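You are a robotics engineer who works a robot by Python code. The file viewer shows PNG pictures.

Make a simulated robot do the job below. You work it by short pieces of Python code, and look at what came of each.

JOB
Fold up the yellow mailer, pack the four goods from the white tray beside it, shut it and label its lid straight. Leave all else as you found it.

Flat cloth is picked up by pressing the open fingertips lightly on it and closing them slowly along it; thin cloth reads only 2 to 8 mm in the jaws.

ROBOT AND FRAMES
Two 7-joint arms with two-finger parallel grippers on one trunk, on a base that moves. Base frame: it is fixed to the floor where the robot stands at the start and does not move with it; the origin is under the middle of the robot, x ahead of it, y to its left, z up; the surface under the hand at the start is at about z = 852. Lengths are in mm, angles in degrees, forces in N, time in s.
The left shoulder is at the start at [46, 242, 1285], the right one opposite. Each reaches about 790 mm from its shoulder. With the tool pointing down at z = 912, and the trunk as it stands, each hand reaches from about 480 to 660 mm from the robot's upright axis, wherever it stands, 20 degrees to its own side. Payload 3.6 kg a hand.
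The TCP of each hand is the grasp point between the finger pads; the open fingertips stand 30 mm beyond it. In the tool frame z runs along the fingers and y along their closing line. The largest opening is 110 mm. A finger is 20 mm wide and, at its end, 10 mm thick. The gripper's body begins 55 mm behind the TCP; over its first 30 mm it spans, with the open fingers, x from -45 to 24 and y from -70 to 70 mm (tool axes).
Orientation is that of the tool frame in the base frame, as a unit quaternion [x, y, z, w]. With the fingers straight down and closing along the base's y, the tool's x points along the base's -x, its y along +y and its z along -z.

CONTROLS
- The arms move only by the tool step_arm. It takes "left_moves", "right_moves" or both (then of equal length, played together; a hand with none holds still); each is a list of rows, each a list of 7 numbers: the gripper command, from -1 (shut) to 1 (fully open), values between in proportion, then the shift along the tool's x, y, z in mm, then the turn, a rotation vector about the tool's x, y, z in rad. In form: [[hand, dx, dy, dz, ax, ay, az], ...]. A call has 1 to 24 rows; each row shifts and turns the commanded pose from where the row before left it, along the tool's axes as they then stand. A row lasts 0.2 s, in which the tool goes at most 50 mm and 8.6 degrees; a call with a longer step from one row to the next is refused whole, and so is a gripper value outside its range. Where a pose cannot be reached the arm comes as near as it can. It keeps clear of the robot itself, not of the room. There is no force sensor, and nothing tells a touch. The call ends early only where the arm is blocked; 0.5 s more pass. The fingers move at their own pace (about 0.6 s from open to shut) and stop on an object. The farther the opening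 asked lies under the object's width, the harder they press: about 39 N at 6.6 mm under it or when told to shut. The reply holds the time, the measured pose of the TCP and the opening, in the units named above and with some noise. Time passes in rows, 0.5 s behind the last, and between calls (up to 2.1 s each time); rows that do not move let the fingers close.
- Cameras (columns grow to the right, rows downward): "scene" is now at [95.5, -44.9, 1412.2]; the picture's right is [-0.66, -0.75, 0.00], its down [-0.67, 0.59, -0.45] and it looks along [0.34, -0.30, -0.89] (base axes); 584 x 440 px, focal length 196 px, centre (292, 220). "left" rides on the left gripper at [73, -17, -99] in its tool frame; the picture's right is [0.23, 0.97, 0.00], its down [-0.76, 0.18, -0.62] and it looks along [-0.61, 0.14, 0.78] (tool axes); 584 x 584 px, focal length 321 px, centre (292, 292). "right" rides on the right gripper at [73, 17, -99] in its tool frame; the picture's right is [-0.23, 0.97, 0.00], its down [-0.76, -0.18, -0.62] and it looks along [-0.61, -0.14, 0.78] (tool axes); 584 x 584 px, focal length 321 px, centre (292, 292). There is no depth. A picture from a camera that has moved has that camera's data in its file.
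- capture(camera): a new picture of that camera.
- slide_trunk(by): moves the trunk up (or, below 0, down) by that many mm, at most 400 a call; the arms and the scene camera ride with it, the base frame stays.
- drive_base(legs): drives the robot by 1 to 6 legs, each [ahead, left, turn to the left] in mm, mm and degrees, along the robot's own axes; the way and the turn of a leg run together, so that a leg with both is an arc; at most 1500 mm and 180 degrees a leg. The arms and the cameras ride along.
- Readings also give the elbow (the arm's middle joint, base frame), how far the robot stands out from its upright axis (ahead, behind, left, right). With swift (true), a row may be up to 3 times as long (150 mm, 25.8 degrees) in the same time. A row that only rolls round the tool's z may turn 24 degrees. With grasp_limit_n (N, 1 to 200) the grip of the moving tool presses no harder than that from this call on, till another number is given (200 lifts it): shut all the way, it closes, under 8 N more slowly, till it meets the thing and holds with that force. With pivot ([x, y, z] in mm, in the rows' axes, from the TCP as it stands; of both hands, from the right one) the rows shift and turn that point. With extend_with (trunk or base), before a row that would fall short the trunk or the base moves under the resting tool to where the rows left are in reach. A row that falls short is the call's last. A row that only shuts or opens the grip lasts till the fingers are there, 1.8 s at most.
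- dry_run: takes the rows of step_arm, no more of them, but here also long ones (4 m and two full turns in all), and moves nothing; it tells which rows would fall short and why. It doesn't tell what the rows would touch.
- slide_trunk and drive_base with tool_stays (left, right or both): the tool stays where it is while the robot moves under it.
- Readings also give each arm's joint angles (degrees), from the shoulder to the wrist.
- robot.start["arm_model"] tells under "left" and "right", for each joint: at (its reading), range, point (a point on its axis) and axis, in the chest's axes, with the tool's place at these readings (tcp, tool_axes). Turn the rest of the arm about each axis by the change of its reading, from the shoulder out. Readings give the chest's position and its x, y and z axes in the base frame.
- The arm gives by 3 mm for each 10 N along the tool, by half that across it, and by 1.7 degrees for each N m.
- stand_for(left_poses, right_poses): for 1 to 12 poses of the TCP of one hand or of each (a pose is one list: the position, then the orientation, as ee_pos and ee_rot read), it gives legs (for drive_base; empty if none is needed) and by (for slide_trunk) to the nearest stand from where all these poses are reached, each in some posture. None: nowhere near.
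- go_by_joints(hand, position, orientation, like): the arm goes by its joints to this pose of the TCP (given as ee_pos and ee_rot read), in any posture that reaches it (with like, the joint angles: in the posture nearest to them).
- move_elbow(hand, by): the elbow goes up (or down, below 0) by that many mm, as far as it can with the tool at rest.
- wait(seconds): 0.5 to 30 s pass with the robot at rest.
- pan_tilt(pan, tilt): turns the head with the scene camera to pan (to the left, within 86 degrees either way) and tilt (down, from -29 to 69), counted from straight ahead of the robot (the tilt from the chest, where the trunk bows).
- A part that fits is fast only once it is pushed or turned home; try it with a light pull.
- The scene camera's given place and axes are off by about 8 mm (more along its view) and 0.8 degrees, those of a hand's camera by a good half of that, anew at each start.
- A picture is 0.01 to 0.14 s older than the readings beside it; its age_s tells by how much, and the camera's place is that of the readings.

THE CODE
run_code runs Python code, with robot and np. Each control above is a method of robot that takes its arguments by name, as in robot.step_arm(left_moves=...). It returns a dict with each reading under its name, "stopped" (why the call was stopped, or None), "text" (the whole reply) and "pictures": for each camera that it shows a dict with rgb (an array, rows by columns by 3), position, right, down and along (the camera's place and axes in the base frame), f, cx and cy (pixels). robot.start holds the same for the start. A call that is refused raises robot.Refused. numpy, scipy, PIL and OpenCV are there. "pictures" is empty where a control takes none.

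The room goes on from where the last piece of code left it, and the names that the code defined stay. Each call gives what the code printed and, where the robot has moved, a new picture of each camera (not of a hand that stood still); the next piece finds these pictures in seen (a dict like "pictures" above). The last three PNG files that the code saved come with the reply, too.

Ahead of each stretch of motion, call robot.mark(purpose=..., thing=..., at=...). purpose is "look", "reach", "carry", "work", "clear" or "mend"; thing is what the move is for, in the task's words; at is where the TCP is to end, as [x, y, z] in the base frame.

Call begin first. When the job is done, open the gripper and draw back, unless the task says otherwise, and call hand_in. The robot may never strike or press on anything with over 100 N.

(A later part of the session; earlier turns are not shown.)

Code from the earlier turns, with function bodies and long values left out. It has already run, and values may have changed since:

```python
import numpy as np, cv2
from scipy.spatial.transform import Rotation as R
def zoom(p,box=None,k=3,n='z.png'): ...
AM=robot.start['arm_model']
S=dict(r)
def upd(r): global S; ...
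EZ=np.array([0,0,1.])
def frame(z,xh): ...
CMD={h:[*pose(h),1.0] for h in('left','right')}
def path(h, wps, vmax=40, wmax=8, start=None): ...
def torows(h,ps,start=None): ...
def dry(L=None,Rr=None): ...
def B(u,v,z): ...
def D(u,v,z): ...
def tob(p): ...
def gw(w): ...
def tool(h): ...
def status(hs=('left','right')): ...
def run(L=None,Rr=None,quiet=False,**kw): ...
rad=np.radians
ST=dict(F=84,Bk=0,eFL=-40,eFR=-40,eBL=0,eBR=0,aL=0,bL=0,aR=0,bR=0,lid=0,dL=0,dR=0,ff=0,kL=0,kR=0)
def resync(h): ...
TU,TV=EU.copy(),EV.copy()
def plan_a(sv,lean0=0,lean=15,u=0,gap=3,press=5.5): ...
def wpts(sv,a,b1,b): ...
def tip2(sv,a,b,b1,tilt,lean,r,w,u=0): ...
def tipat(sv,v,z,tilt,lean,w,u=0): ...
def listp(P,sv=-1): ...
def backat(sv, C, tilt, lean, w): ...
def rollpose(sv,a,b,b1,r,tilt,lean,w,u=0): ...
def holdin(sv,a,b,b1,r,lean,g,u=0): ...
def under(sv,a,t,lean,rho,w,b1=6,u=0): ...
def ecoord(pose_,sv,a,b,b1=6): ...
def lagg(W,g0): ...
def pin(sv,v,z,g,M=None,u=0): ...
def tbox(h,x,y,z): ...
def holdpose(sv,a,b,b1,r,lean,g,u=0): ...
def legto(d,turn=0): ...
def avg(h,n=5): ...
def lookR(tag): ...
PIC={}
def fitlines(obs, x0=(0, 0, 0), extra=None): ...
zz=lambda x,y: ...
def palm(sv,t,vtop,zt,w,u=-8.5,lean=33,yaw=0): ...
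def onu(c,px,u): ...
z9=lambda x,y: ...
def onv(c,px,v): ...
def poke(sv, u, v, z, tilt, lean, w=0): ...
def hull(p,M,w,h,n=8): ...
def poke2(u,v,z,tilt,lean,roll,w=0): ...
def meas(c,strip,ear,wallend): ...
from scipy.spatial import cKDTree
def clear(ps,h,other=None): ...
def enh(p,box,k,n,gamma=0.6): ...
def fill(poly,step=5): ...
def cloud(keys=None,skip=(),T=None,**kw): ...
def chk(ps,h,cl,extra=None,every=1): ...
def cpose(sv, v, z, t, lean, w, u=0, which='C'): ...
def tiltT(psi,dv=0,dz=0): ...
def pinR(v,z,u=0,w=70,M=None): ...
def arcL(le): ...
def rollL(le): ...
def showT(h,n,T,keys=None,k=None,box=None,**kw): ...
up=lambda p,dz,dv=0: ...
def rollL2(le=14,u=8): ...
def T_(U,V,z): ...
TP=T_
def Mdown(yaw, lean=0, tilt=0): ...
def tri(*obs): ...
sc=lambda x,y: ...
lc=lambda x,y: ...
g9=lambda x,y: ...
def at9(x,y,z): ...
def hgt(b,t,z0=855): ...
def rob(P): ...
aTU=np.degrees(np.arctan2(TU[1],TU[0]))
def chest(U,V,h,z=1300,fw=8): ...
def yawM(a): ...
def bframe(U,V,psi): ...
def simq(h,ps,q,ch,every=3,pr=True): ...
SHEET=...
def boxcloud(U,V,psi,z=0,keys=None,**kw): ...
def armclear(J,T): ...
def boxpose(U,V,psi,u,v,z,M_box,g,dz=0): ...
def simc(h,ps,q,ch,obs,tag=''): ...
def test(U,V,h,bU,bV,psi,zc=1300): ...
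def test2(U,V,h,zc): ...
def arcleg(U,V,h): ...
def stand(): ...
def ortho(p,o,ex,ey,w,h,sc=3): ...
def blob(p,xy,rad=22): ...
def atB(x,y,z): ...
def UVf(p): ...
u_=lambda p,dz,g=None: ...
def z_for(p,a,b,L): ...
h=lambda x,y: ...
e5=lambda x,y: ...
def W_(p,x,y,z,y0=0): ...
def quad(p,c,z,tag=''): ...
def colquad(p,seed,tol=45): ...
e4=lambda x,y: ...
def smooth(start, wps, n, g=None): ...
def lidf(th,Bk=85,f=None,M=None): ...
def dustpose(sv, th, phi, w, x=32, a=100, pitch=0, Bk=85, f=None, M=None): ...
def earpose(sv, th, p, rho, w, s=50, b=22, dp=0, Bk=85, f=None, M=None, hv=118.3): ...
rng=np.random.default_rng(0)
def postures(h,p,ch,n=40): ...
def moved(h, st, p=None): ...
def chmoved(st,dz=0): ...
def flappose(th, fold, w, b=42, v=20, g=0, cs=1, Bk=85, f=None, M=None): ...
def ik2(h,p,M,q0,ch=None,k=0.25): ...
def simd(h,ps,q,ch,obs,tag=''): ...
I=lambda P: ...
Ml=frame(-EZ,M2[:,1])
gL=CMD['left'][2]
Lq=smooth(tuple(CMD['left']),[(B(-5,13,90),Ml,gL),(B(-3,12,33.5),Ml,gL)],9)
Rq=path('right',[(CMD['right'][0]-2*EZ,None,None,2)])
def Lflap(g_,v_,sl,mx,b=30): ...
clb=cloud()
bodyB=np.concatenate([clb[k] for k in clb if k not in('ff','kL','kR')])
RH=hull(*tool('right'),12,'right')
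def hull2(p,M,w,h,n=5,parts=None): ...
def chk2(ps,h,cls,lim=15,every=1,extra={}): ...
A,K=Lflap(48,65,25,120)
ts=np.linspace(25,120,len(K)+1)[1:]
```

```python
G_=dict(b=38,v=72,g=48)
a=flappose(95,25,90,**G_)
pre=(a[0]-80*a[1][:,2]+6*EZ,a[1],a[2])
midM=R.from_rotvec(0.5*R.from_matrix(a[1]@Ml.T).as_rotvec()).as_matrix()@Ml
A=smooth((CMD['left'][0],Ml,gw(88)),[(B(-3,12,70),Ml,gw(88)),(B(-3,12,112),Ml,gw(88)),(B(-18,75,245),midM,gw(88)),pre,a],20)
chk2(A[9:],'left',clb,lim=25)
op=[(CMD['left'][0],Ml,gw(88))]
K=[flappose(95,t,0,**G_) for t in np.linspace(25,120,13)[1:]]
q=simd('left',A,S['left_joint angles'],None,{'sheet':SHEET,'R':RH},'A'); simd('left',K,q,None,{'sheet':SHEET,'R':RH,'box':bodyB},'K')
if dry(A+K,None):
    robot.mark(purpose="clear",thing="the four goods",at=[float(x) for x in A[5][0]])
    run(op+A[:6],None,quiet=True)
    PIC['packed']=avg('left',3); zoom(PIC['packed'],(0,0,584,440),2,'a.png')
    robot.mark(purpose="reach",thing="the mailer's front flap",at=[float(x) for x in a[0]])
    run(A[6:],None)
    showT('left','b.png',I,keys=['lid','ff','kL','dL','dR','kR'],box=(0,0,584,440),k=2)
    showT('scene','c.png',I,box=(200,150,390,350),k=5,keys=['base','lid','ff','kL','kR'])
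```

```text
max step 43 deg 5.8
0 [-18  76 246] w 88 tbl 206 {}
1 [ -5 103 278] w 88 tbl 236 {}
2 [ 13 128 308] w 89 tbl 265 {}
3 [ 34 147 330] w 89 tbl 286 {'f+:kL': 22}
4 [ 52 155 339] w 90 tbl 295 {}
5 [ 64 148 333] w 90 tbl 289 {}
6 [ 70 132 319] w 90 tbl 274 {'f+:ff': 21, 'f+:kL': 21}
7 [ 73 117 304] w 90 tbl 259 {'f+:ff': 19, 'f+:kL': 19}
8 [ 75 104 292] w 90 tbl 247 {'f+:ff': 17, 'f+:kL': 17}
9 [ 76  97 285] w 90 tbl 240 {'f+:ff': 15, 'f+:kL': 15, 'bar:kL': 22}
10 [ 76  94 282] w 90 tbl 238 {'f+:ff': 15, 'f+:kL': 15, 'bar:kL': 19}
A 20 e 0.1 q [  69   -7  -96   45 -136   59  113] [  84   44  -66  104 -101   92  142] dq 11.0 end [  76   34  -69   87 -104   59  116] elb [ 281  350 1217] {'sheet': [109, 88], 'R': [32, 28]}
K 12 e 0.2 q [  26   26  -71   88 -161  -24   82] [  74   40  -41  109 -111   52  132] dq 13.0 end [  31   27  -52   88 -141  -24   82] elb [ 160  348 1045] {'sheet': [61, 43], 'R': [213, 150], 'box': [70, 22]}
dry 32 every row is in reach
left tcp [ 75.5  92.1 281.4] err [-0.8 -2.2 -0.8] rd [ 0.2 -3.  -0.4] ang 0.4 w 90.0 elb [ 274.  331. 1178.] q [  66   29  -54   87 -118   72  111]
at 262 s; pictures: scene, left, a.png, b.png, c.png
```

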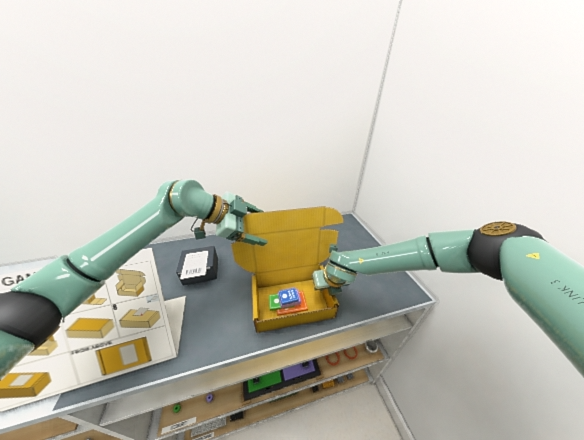

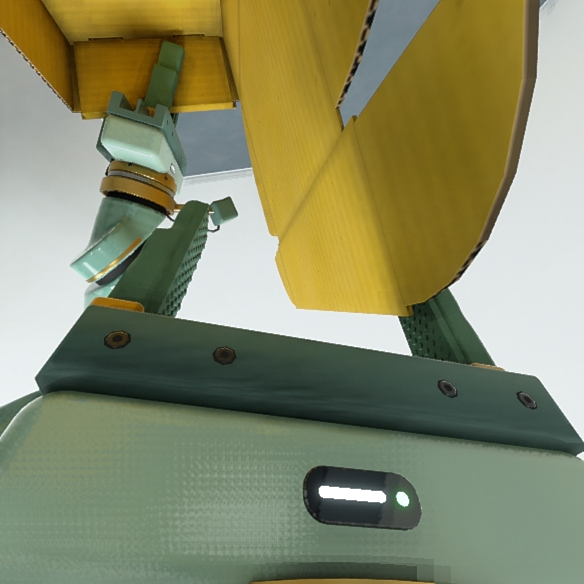

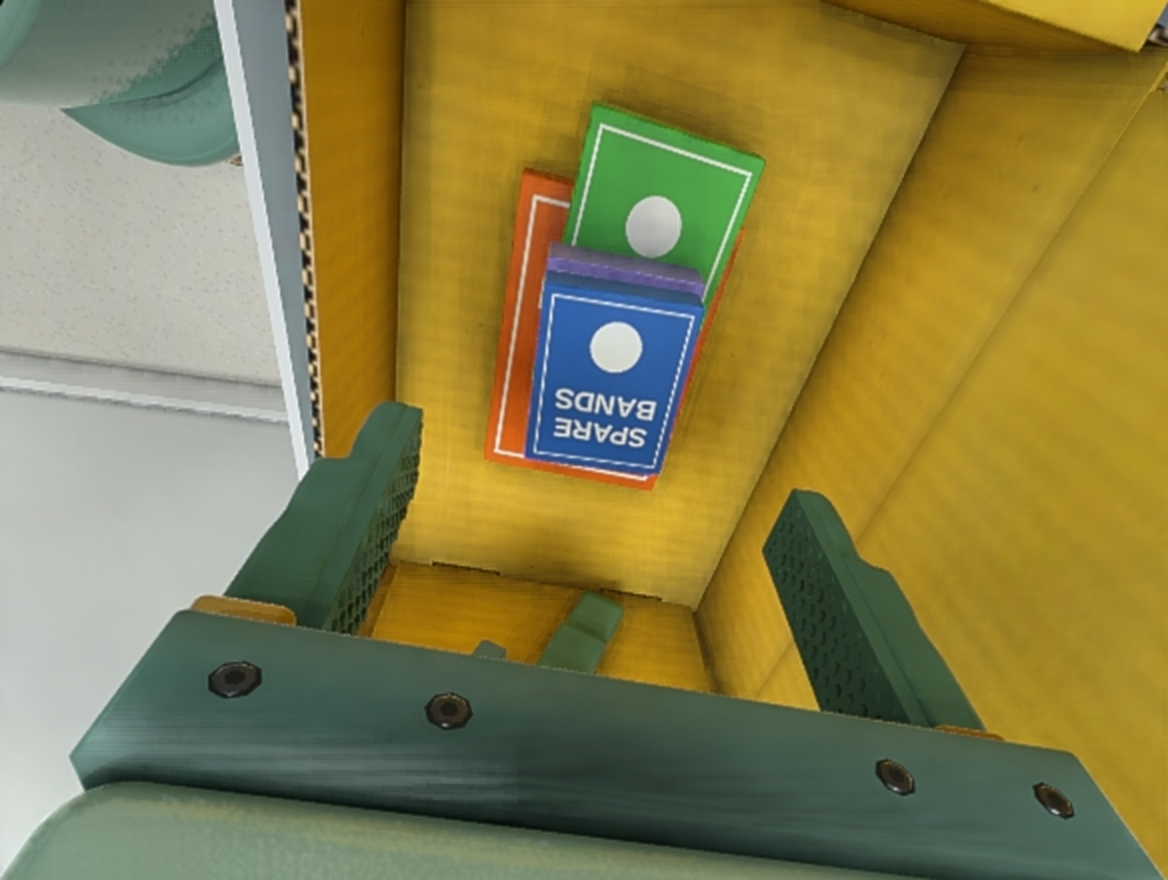

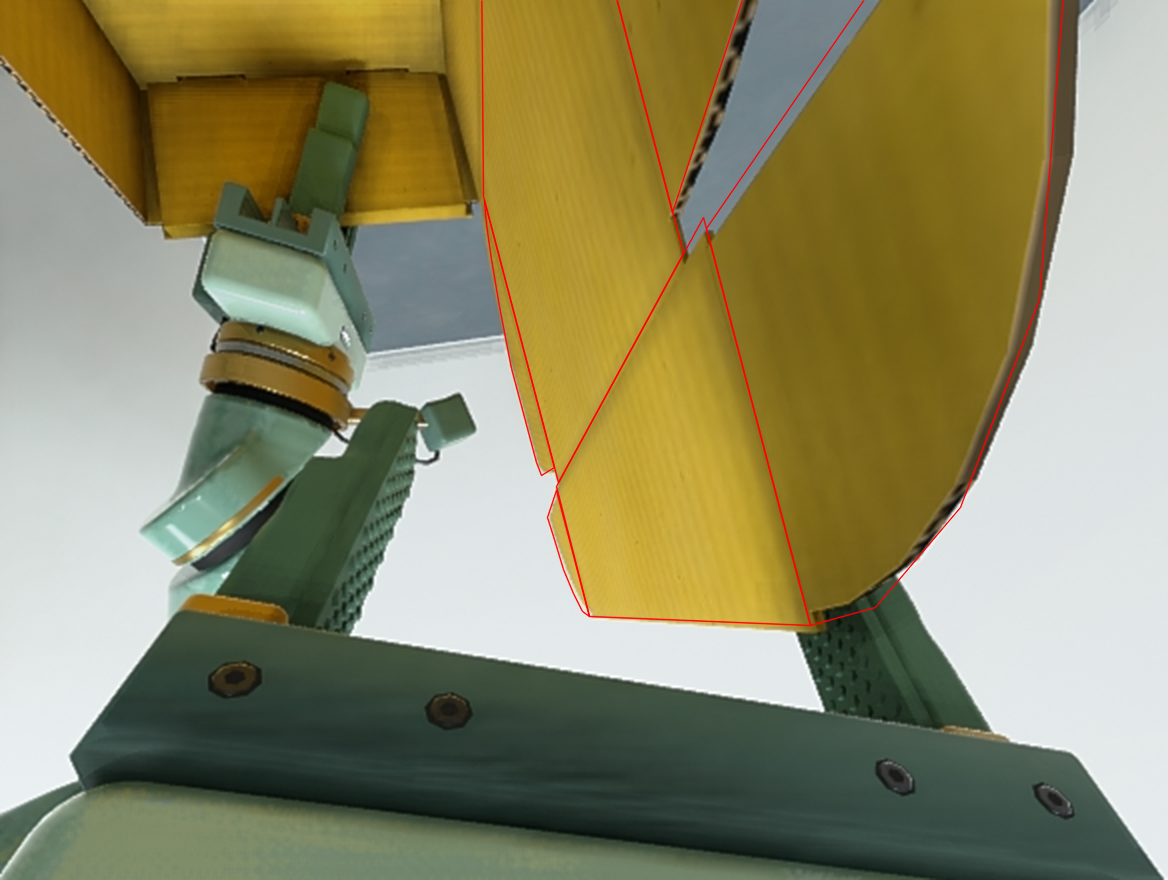

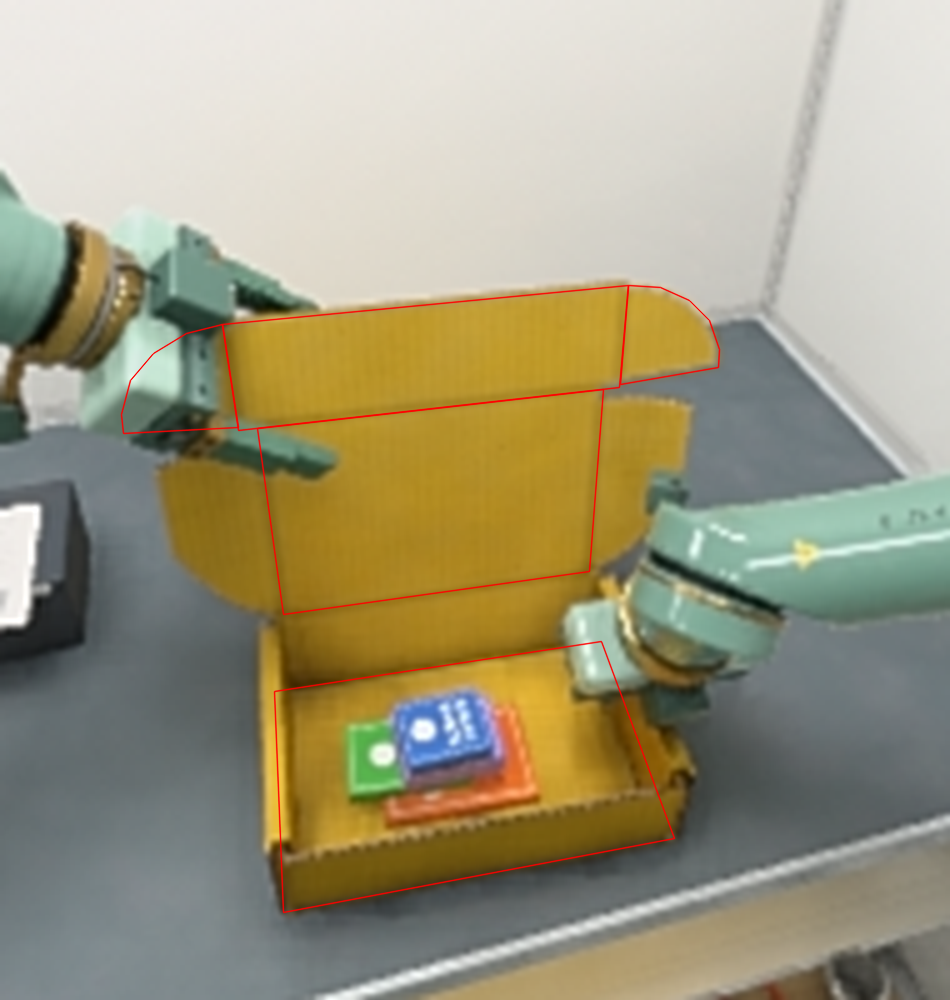

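```python
a0=flappose(95,25,0,**G_)
robot.mark(purpose="work",thing="the mailer's front flap",at=[float(x) for x in K[-1][0]])
run([(a0[0],a0[1],-1)],None)
print(S['left_grip_width'])
if S['left_grip_width']<6 and dry(K,None):
    run(K,None)
    status(['right'])
    showT('left','a.png',I,keys=['lid','ff','kL','dL','dR','kR'],box=(0,0,584,440),k=2,ff=120)
    showT('scene','b.png',I,box=(180,170,390,350),k=5,keys=['base','lid','ff','kL','kR'],ff=120)
    showT('right','c.png',I,keys=['base','F','Bk','oR','iR','lid','dR'],box=(0,0,584,440),k=1.5)
```

```text
left tcp [ 75.3  92.  280.8] err [-1.  -2.3 -1.4] rd [-1.5 -2.6 -1.7] ang 0.7 w 2.7 elb [ 274.  331. 1178.] q [  66   29  -54   87 -118   72  111]
2.7
dry 12 every row is in reach
left tcp [ 41.8  92.9 207. ] err [-1.8 -1.3  3.9] rd [-1.5 -2.8  4.5] ang 0.5 w 2.0 elb [ 151.  342. 1037.] q [  28   25  -47   88 -153  -22   89]
right tcp [  14.4 -117.9   45.3] err [ 0.4 -1.6  2.3] rd [ 0.3 -1.1  2.2] ang 0.5 w 12.2 elb [ 143. -391. 1242.] q [  86   28 -121   86 -136   52   60]
at 266 s; pictures: scene, left, a.png, b.png, c.png
```

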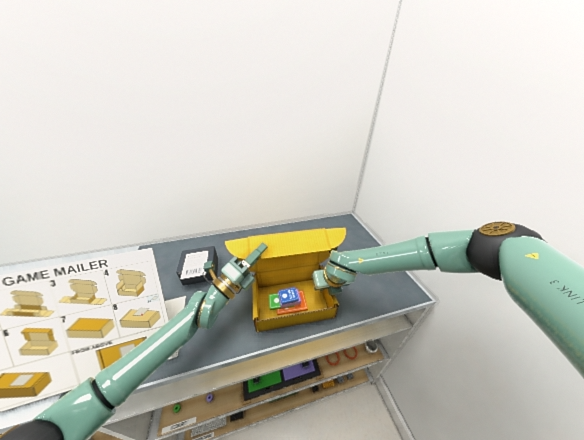

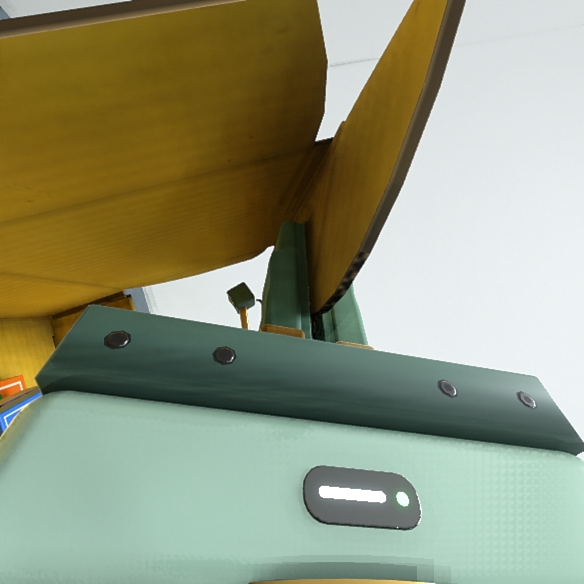

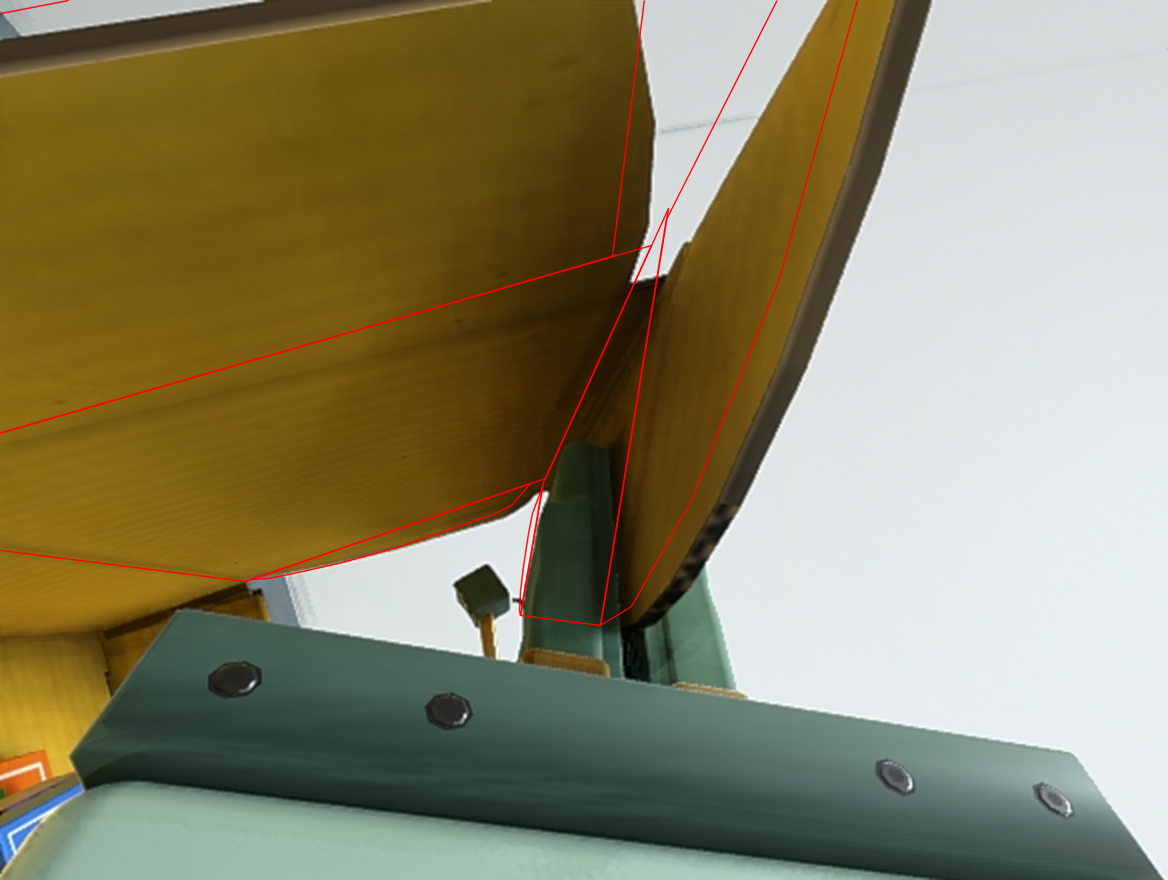

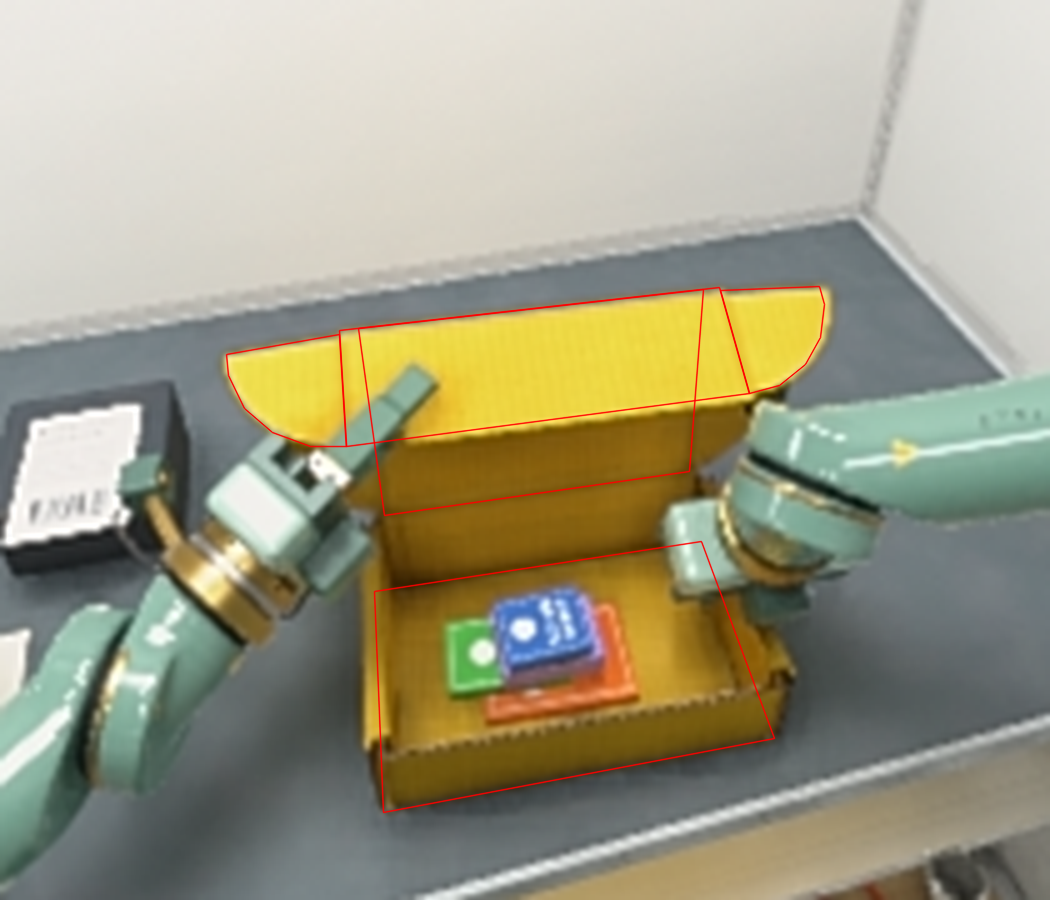

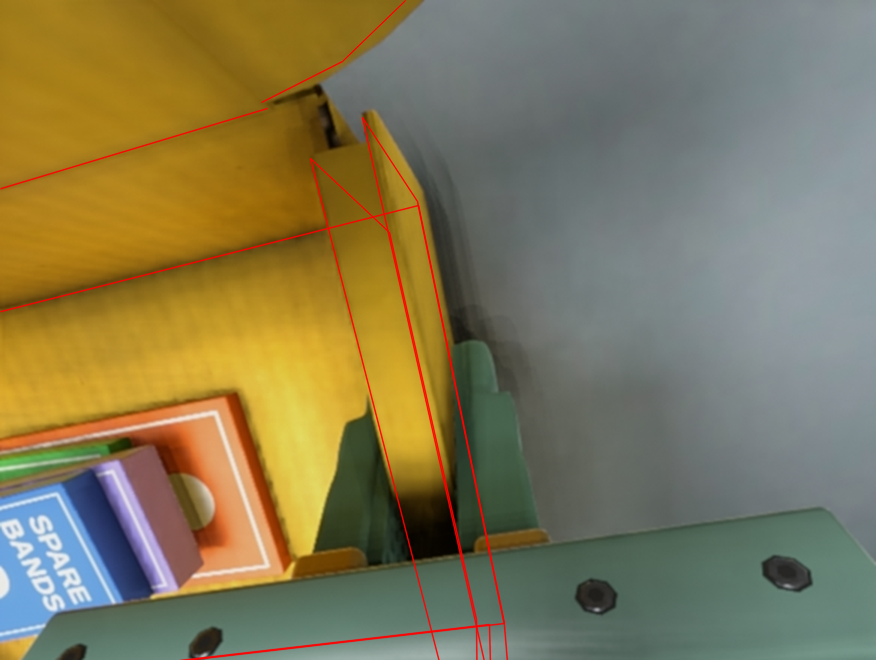

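```python
def dpose(sv,th,Bk,az,c,tip,w,a=102,pd=22,dz=0):
    # az: the hand's direction about the dust hinge (0 = from the side, 90 = from the front); c: jaw centre toward the outer finger;
    # tip: fingertips' distance from the hinge along the hand; pd: pitch down against the lid's normal, about the point 14 mm behind the tips
    H,r,n,ev,eu=lidf(th,Bk); y=sv*ev
    d=y*np.cos(rad(az))+n*np.sin(rad(az)); cc=y*np.sin(rad(az))-n*np.cos(rad(az))
    P=H+a*r+107.5*y+c*cc+(tip+14)*d+dz*EZ
    z=-d*np.cos(rad(pd))-r*np.sin(rad(pd))
    return (P-16*z,frame(z,r),gw(w))
def closing(sv):
    s2=dpose(sv,94,86,45,25,5,64)
    return [(s2[0]-60*s2[1][:,2],s2[1],s2[2]),s2,dpose(sv,93,87,67,25,6,44),dpose(sv,92,88,90,25,8,44),dpose(sv,92,88,92,0,32,0),
       dpose(sv,70,90,92,0,32,0),dpose(sv,47,90,92,0,32,0,pd=43),
       earpose(sv,47,-7,45,40,s=70,b=85,Bk=90),earpose(sv,47,-7,0,40,b=70,Bk=90),earpose(sv,47,-7,0,0,Bk=90),earpose(sv,47,-2,45,0,Bk=90),earpose(sv,45,3,90,0,Bk=90),
       earpose(sv,22,14,90,0,Bk=90),earpose(sv,0,14,90,0,Bk=90),earpose(sv,0,-15,90,0,Bk=90,dp=-15),earpose(sv,0,0,90,20,Bk=90,b=75)]
def virt(ps,st,dz=0):
    x0,y0,hd=S['robot x, y, heading']; Q=yawM(st[2]+aTU-hd); o=TP(st[0],st[1],0)
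    return [(Q.T@(p-o)+np.array([x0,y0,-dz]),Q.T@M,g) for p,M,g in ps]
pL,ML_,_=CMD['left']; pR,MR_2,_=CMD['right']
relL=(pL-65*ML_[:,2]+15*EZ,ML_,gw(50)); relR=(pR+D(-45,0,72),MR_2,gw(36))
def dryq(L=None,Rr=None):
    a={}
    if L:a['left_moves']=torows('left',L)
    if Rr:a['right_moves']=torows('right',Rr)
    return robot.dry_run(**a)['text']
for st in((-200,-40,-6),(-240,-45,-6),(-280,-45,-6)):
  for dz in(0,-100):
    print(st,dz)
    print('  L',dryq([relL]+virt(closing(1),st,dz),None)[:260])
    print('  R',dryq(None,[relR]+virt(closing(-1),st,dz))[:260])
```

```text
(-200, -40, -6) 0
  L every row is in reach
  R every row is in reach
(-200, -40, -6) -100
  L left hand would fall short: row 5, 6, 7, 8, 9, 10, 11, 12, 13, 14, 15, 16, 17 (row 5: joint 5 at its end (1 is at the shoulder); short by 21.0 mm and 22.0 degrees; another posture of the arm reaches the last pose; with extend_with the robot looks for a place f
  R every row is in reach
(-240, -45, -6) 0
  L left hand would fall short: row 5, 6, 7, 8, 9, 10, 11, 12, 13, 14, 15, 16, 17 (row 5: joint 5 at its end (1 is at the shoulder); short by 20.0 mm and 21.0 degrees; another posture of the arm reaches the last pose; with extend_with the robot looks for a place f
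  R right hand would fall short: row 5, 6, 7, 8, 9, 10, 11, 12, 13, 14, 15, 16, 17 (row 5: joint 5 at its end (1 is at the shoulder); short by 19.0 mm and 20.0 degrees; another posture of the arm reaches the last pose; with extend_with the robot looks for a place 
(-240, -45, -6) -100
  L left hand would fall short: row 5, 6, 7, 8, 9, 10, 11, 12, 13, 14, 15, 16, 17 (row 5: joint 5 at its end (1 is at the shoulder); short by 16.0 mm and 17.0 degrees; another posture of the arm reaches the last pose; with extend_with the robot looks for a place f
  R every row is in reach
(-280, -45, -6) 0
  L left hand would fall short: row 3, 5, 6, 7, 8, 9, 10, 11, 12, 13, 14, 15, 16, 17 (row 3: the arm is stretched; short by 14.0 mm and 0.0 degrees; another posture of the arm reaches the last pose; with extend_with the robot looks for a place from which the rows 
  R right hand would fall short: row 3 (row 3: the arm is stretched; short by 13.0 mm and 0.0 degrees; another posture of the arm reaches the last pose; with extend_with the robot looks for a place from which the rows are in reach)
(-280, -45, -6) -100
  L left hand would fall short: row 7, 8, 9, 10, 11, 12, 13, 14, 15, 16, 17 (row 7: joint 3, 5 at its end (1 is at the shoulder); short by 44.0 mm and 20.0 degrees; another posture of the arm reaches the last pose; with extend_with the robot looks for a place from
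  R every row is in reach
at 266 s; pictures: scene
```

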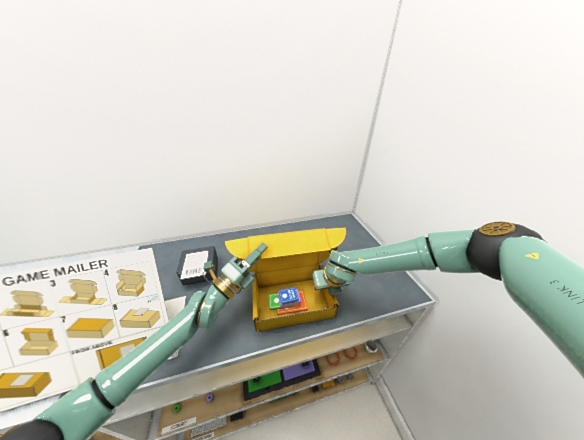

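```python
def fkv(h,Q,ch):
    m=AM[h];c,C=ch;N=len(Q);Rm=np.tile(np.eye(3),(N,1,1));t=np.zeros((N,3));pts=[];axs=[]
    for i in range(7):
        a=np.array(m['axis'][i],float);a/=np.linalg.norm(a);p=np.array(m['point'][i],float)
        pts.append(Rm@p+t);axs.append(Rm@a)
        Kx=np.array([[0,-a[2],a[1]],[a[2],0,-a[0]],[-a[1],a[0],0]]);th=np.radians(Q[:,i]-m['at'][i])[:,None,None]
        Ri=np.eye(3)+np.sin(th)*Kx+(1-np.cos(th))*(Kx@Kx)
        t=np.einsum('nij,nj->ni',Rm,p-Ri@p)+t;Rm=Rm@Ri
    return c+(Rm@np.array(m['tcp'],float)+t)@C.T,C@Rm@np.array(m['tool_axes']).T,c+np.stack(pts,1)@C.T,np.stack(axs,1)@C.T
def ikv(h,p,M,Q,ch,it=12):
    Q=Q.copy();lo,hi=np.array(AM[h]['range']).T
    for k in range(it):
        pp,MM,pts,axs=fkv(h,Q,ch)
        e=np.c_[p-pp,200*R.from_matrix(M@MM.transpose(0,2,1)).as_rotvec()]
        J=np.concatenate([np.cross(axs,pp[:,None]-pts),200*axs],2).transpose(0,2,1)
        dq=np.degrees(np.einsum('nji,nj->ni',J,np.linalg.solve(J@J.transpose(0,2,1)+25*np.eye(6),e[...,None])[...,0]))
        Q=np.clip(Q+dq*np.minimum(1,25/np.abs(dq).max(1).clip(1e-9))[:,None],lo,hi)
    pp,MM,pts,axs=fkv(h,Q,ch); e=np.linalg.norm(np.c_[p-pp,200*R.from_matrix(M@MM.transpose(0,2,1)).as_rotvec()],axis=1)
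    return Q,e,pts
def corridor(h,ps,ch,N=260,step=14,q0=None,Vmin=-515):
    lo,hi=np.array(AM[h]['range']).T
    if q0 is None: Q=lo+(hi-lo)*rng.random((3*N,7)); it=40
    else: Q=np.array(q0)+rng.normal(0,6,(N,7)); it=12
    hist=[];prev=None
    for i,p in enumerate(ps):
        if prev is not None:
            idx=rng.integers(0,len(prev[0]),N); Q=np.r_[prev[0],prev[0][idx]+rng.normal(0,5,(N,7))]; it=6
        Q,e,pts=ikv(h,p[0],p[1],np.clip(Q,lo,hi),ch,it)
        el=pts[:,3]; lat=np.abs((el-ch[0])@ch[1][:,1]); fw=(el-ch[0])@ch[1][:,0]
        mg=np.minimum(Q-lo,hi-Q).min(1)
        ok=(e<1)&(el@np.array(TV)>Vmin)&((lat>215)|(fw>260))
        Q,mg,el=Q[ok],mg[ok],el[ok]
        if prev is None: val=mg; par=np.zeros(len(Q),int); cost=np.zeros(len(Q))
        else:
            dd=np.abs(Q[:,None]-prev[0][None]); d=dd.max(2); cst=prev[2][None]+(dd**2).sum(2)
            sc=np.where(d<=step,np.minimum(np.minimum(prev[1][None],mg[:,None]),30)-cst*2e-4,-1e9); par=sc.argmax(1); k=sc.max(1)>-1e8
            val=np.minimum(prev[1][par],mg); cost=cst[np.arange(len(Q)),par]
            Q,val,par,el,cost=Q[k],val[k],par[k],el[k],cost[k]
        if not len(Q): return None,i
        key=np.round(Q[:,[0,2,4,5,6]]/5).astype(int); o=np.argsort(-(np.minimum(val,30)-cost*2e-4)); _,u=np.unique(key[o],axis=0,return_index=True); o=o[np.sort(u)]
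        if len(o)>N: o=np.r_[o[:N//3],rng.choice(o[N//3:],N-N//3,replace=False)]
        prev=(Q[o],val[o],cost[o]); hist.append((Q[o],par[o],el[o]))
    outs=[]
    for j0 in range(len(prev[0])):
        j=j0;T_=[];E=[]
        for Qh,par,el in hist[::-1]: T_.append(Qh[j]);E.append(el[j]);j=par[j]
        T_=np.array(T_[::-1]);sig=(np.sign(T_[0,5]),np.sign(T_[-1,5]),np.sign(T_[0,4]))
        if sig not in [o[0] for o in outs]: outs.append((sig,prev[1][j0],prev[2][j0],T_,np.array(E[::-1])))
    return outs,None
import time; t0=time.time()
for st,dz in(((-200,-40,-6),0),((-240,-45,-6),-100),((-200,-40,-6),-150)):
  ch=chmoved(st,dz)
  for sv,h_ in((1,'left'),(-1,'right')):
    ks=closing(sv); ps=[ks[0]]+path(h_,ks[1:],start=ks[0])
    outs,i=corridor(h_,ps,ch); print(st,dz,h_,len(ps),'fail at' if outs is None else '',i,round(time.time()-t0))
    for sig,v,cst,T_,E in (outs or [])[:4]:
        print('   margin',round(v),'cost',round(cst),'start',T_[0].round().astype(int),'r12',T_[12].round().astype(int),'end',T_[-1].round().astype(int),'elb z',E[[0,12,-1],2].round())
```

```text
(-200, -40, -6) 0 left 49 fail at 6 0
(-200, -40, -6) 0 right 49 fail at 6 1
(-240, -45, -6) -100 left 49 fail at 6 1
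(-240, -45, -6) -100 right 49 fail at 6 1
(-200, -40, -6) -150 left 49 fail at 5 2
(-200, -40, -6) -150 right 49 fail at 6 2
at 266 s; pictures: none, as the robot has not moved
```

```python
def scan(cands,keyf=closing,hs=((1,'left'),(-1,'right'))):
  for st,dz in cands:
    ch=chmoved(st,dz)
    for sv,h_ in hs:
        ks=keyf(sv); ps=[ks[0]]+path(h_,ks[1:],start=ks[0],vmax=15,wmax=3)
        outs,i=corridor(h_,ps,ch,step=12); print(st,dz,h_,len(ps),'fail at' if outs is None else '',i)
        for sig,v,cst,T_,E in (outs or [])[:4]:
            print('   margin',round(v),'cost',round(cst),'start',T_[0].round().astype(int),'r28',T_[28].round().astype(int),'end',T_[-1].round().astype(int),'elb z',E[[0,28,-1],2].round(),'min|q6|',np.abs(T_[:,5]).min().round())
scan((((-200,-40,-6),0),((-240,-45,-6),-100),((-200,-40,-6),-150)))
```

```text
(-200, -40, -6) 0 left 121  None
   margin 30 cost 1878 start [  88   43 -111   79   -1   10  -94] r28 [ 64  24 -97  92   3 -88 -50] end [  38   23 -107   88  -23 -110  -24] elb z [1262. 1147. 1045.] min|q6| 2.0
(-200, -40, -6) 0 right 121  None
   margin 30 cost 1906 start [  88   46 -110   78   -5   14  -94] r28 [ 65  28 -98  95   2 -86 -49] end [  35   28 -102   90  -30 -105  -26] elb z [1260. 1154. 1046.] min|q6| 0.0
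(-240, -45, -6) -100 left 121  None
   margin 21 cost 2367 start [ 101   40 -115   73  -23   20  -68] r28 [  86   25 -106   96   21  -87  -48] end [  55   29 -112  107   -7 -116  -28] elb z [1217. 1149. 1010.] min|q6| 0.0
(-240, -45, -6) -100 right 121  None
   margin 21 cost 2273 start [ 103   40 -118   72  -15   21  -75] r28 [  87   26 -107   97   21  -86  -47] end [  54   31 -111  108  -10 -114  -29] elb z [1224. 1152. 1009.] min|q6| 1.0
(-200, -40, -6) -150 left 121  None
   margin 9 cost 2402 start [ 117   43 -127   87  -17   13  -62] r28 [  98   25 -112  108   35  -98  -40] end [  60   29 -115  121    4 -133  -25] elb z [1224. 1155.  975.] min|q6| 3.0
(-200, -40, -6) -150 right 121  None
   margin 7 cost 2061 start [ 119   45 -130   86   -7   17  -74] r28 [ 102   28 -117  111   34  -95  -38] end [  61   34 -118  123    2 -131  -23] elb z [1228. 1172.  988.] min|q6| 1.0
at 266 s; pictures: none, as the robot has not moved
```

```python
pL,ML_,_=CMD['left']; pR,MR_2,_=CMD['right']
relM=flappose(95,104,30,**G_)[1]
Lq=[(pL+D(-2,0,6),ML_,gw(24))]+smooth((pL+D(-2,0,6),ML_,gw(24)),[(pL+D(-22,0,28),relM,gw(34)),(pL+D(-72,6,42),relM,gw(50))],6)
Rq=[(pR,MR_2,gw(36))]+smooth((pR,MR_2,gw(36)),[(pR+D(-18,0,36),MR_2,gw(36)),(pR+D(-52,0,76),MR_2,gw(44))],6)
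chk2(Lq,'left',cloud(ff=55,skip=('ff','kL')),lim=25,extra={'sheet':SHEET}); chk2(Rq,'right',cloud(ff=55),lim=15)
simd('left',Lq,S['left_joint angles'],None,{'sheet':SHEET})
if dry(Lq,Rq):
    robot.mark(purpose="clear",thing="the mailer's front flap and wall",at=[float(x) for x in Lq[-1][0]])
    run(Lq,Rq)
    showT('scene','b.png',I,box=(180,170,390,350),k=5,keys=['base','lid','ff','kL','kR'],ff=55)
    showT('left','a.png',I,keys=['lid','ff','kL','dL','dR','kR'],box=(0,0,584,440),k=2,ff=55)
    showT('right','c.png',I,keys=['base','F','Bk','oR','iR','lid','dR'],box=(0,0,584,440),k=1.5)
```

```text
max step 22 deg 7.2
max step 22 deg 0.0
0 [ 42  94 209] w 24 tbl 88 {'f-:lid': 18}
1 [ 40  94 212] w 25 tbl 96 {'f-:lid': 20}
2 [ 33  94 222] w 30 tbl 123 {}
3 [ 20  94 232] w 35 tbl 152 {}
4 [ -1  97 239] w 42 tbl 159 {}
5 [-21  99 244] w 48 tbl 167 {}
6 [-28 100 245] w 50 tbl 170 {}
0 [  14 -116   43] w 36 tbl 11 {'bar:oR': 7, 'bar:iR': 7, 'f-:base': 10, 'bar:eFR': 10, 'f+:oR': 12, 'f+:eBR': 14, 'f-:iR': 14}
1 [  11 -116   49] w 36 tbl 17 {'f+:oR': 12, 'bar:oR': 13, 'bar:iR': 13, 'f+:eBR': 14, 'f-:iR': 14}
2 [   4 -116   65] w 36 tbl 33 {'f+:oR': 12, 'f+:eBR': 14, 'f-:iR': 14}
3 [  -7 -116   84] w 37 tbl 52 {'f+:oR': 12, 'f+:eBR': 14, 'f-:iR': 15}
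4 [ -21 -116  101] w 40 tbl 69 {'f+:oR': 13}
5 [ -34 -116  115] w 43 tbl 83 {}
6 [ -38 -116  119] w 44 tbl 87 {}
 7 e 0.2 q [   8   18  -50   89 -147  -22   51] [  30   27  -27  117 -134   20   85] dq 17.0 end [   8   18  -27  117 -137   20   51] elb [ 57 331 998] {'sheet': [64, 46]}
dry 7 every row is in reach
left tcp [-29.2 100.  246.3] err [-0.8 -0.3  1.2] rd [-1.  -2.4  2.7] ang 0.1 w 55.5 elb [  69.  341. 1001.] q [  10   20  -29  117 -144   18   62]
right tcp [ -38.  -116.9  119.3] err [ 0.  -0.6  0.3] rd [-0.2 -0.8  2.6] ang 0.2 w 43.3 elb [ 118. -428. 1293.] q [  97   37 -122  108 -139   62   64]
at 269 s; pictures: scene, right, left, b.png, a.png, c.png
```

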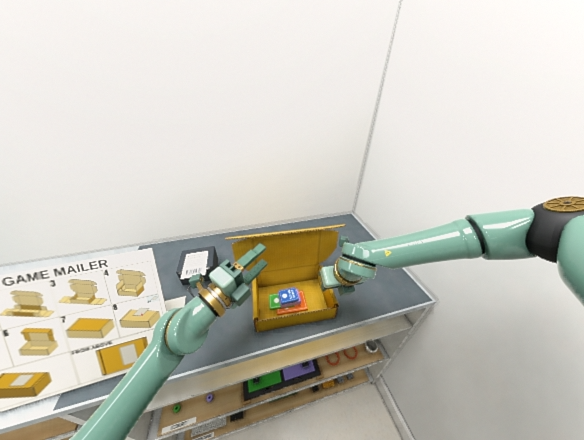

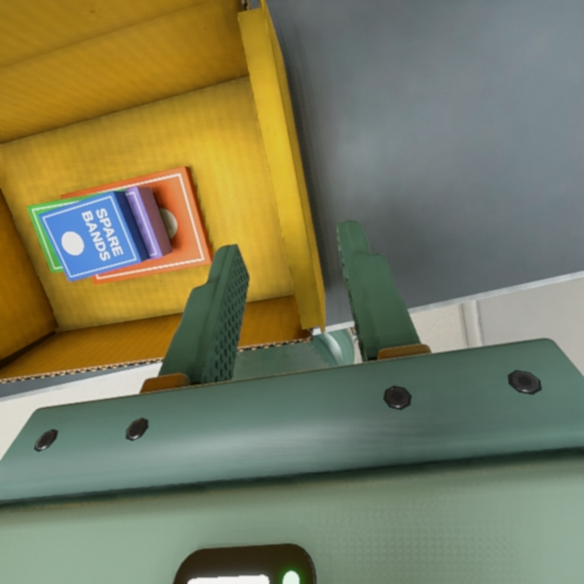

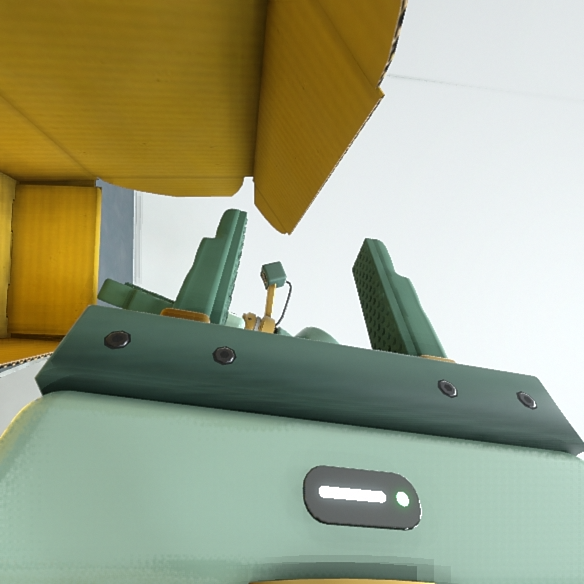

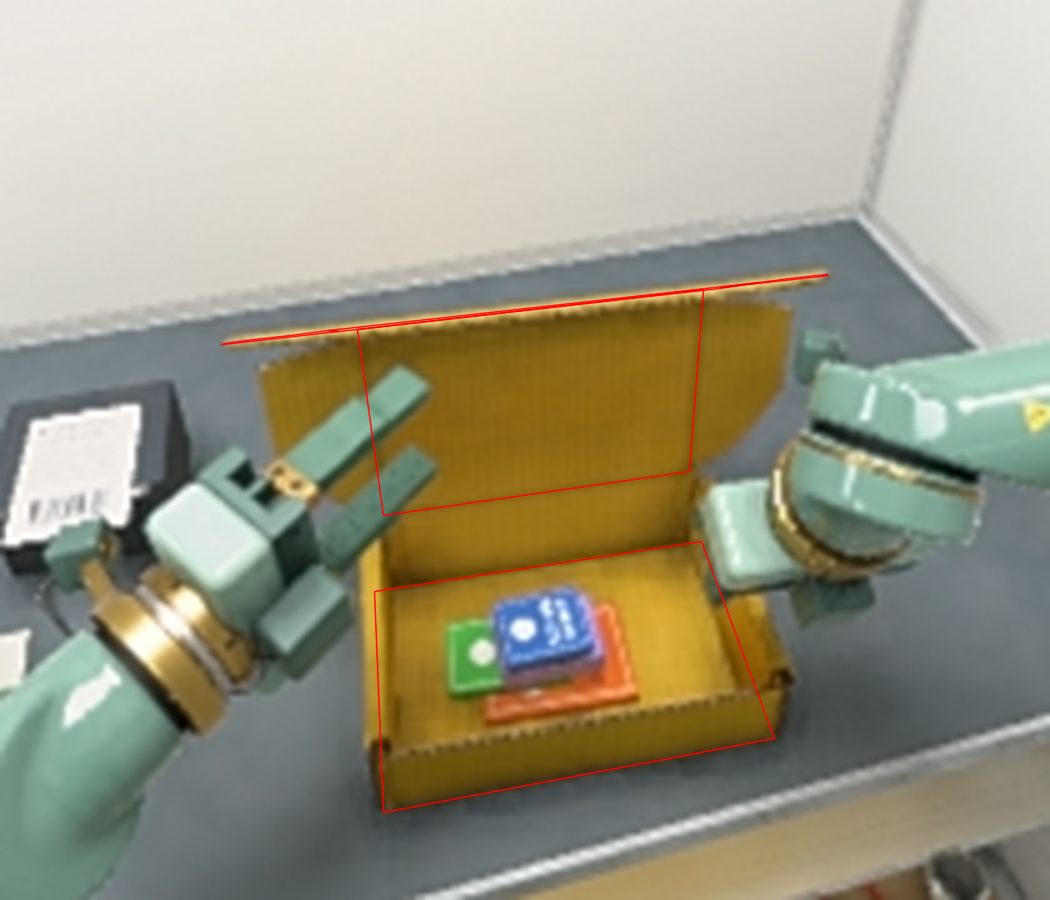

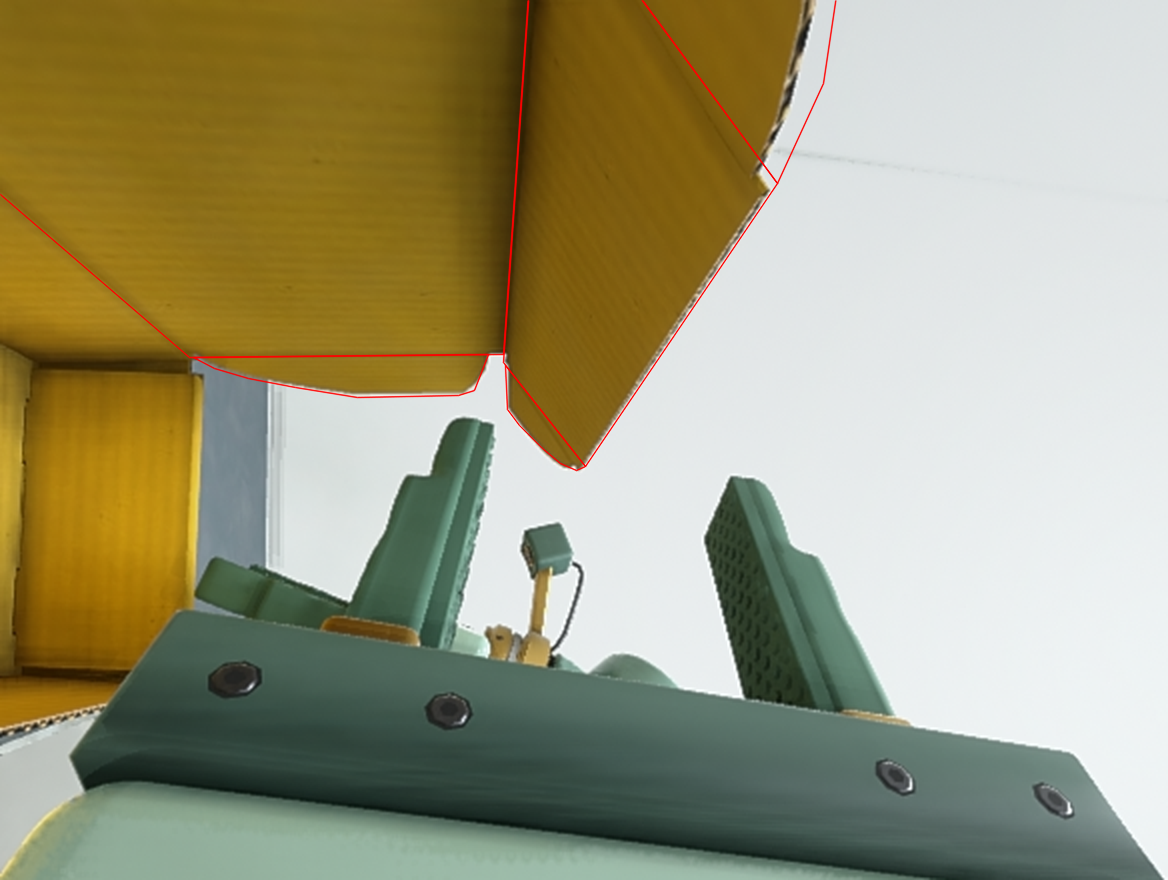

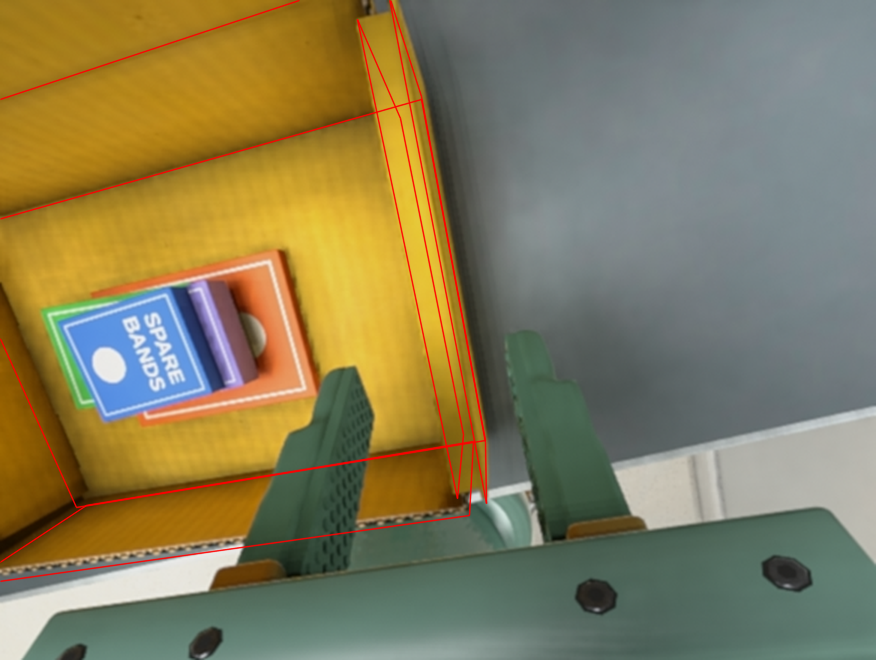

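```python
ST['ff']=57
st=(-200,-40,-6); leg=arcleg(*st); print(leg)
for h_ in('left','right'):
    for t in(.33,.66,1):
        s_=np.array([-102,36,-12.1])*(1-t)+np.array(st)*t
        chk2([moved(h_,s_)],h_,cloud(),lim=25,extra={'sheet':SHEET})
robot.mark(purpose="reach",thing="the mailer's side flaps",at=[float(x) for x in closing(1)[1][0]])
r=upd(robot.drive_base(legs=[leg])); print(r['stopped'])
resync('left'); resync('right'); status(); stand()
showT('scene','b.png',I,box=(210,170,380,330),k=6,keys=['base','lid','ff','kL','kR','dL','dR','F'])
showT('left','a.png',I,keys=['lid','ff','kL','dL','dR','kR','base'],box=(0,0,584,440),k=2)
showT('right','c.png',I,keys=['base','F','Bk','oR','iR','lid','dR'],box=(0,0,584,440),k=2)
```

```text
[-84.35899853508836, -90.34207542633429, 6.067324574422113]
0 [-58  88 245] w 50 tbl 176 {}
0 [-88  77 245] w 50 tbl 180 {}
0 [-120   65  245] w 50 tbl 185 {}
0 [ -60 -128  119] w 44 tbl 87 {'f-:iR': 15, 'f-:eFR': 18, 'f-:oR': 21}
0 [ -82 -140  119] w 44 tbl 87 {'f-:F': 15, 'f-:oR': 15, 'f-:iR': 15, 'f-:eFR': 16}
0 [-106 -152  119] w 44 tbl 87 {'f-:F': 24, 'f-:oR': 24, 'f-:eFR': 25}
None
left tcp [-120.4   61.9  246.1] err [0. 0. 0.] rd [-0.4 -0.3  0.7] ang 0.0 w 49.6 elb [-67. 282. 998.] q [  10   20  -29  118 -144   18   62]
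right tcp [-105.5 -154.3  120.9] err [0. 0. 0.] rd [-1.4 -0.1 -1.4] ang 0.0 w 43.3 elb [  67. -483. 1294.] q [  97   37 -122  108 -139   62   64]
stand [-202.  -46.] -5.9 chest z 1296.7
at 271 s; pictures: scene, right, left, b.png, a.png, c.png
```

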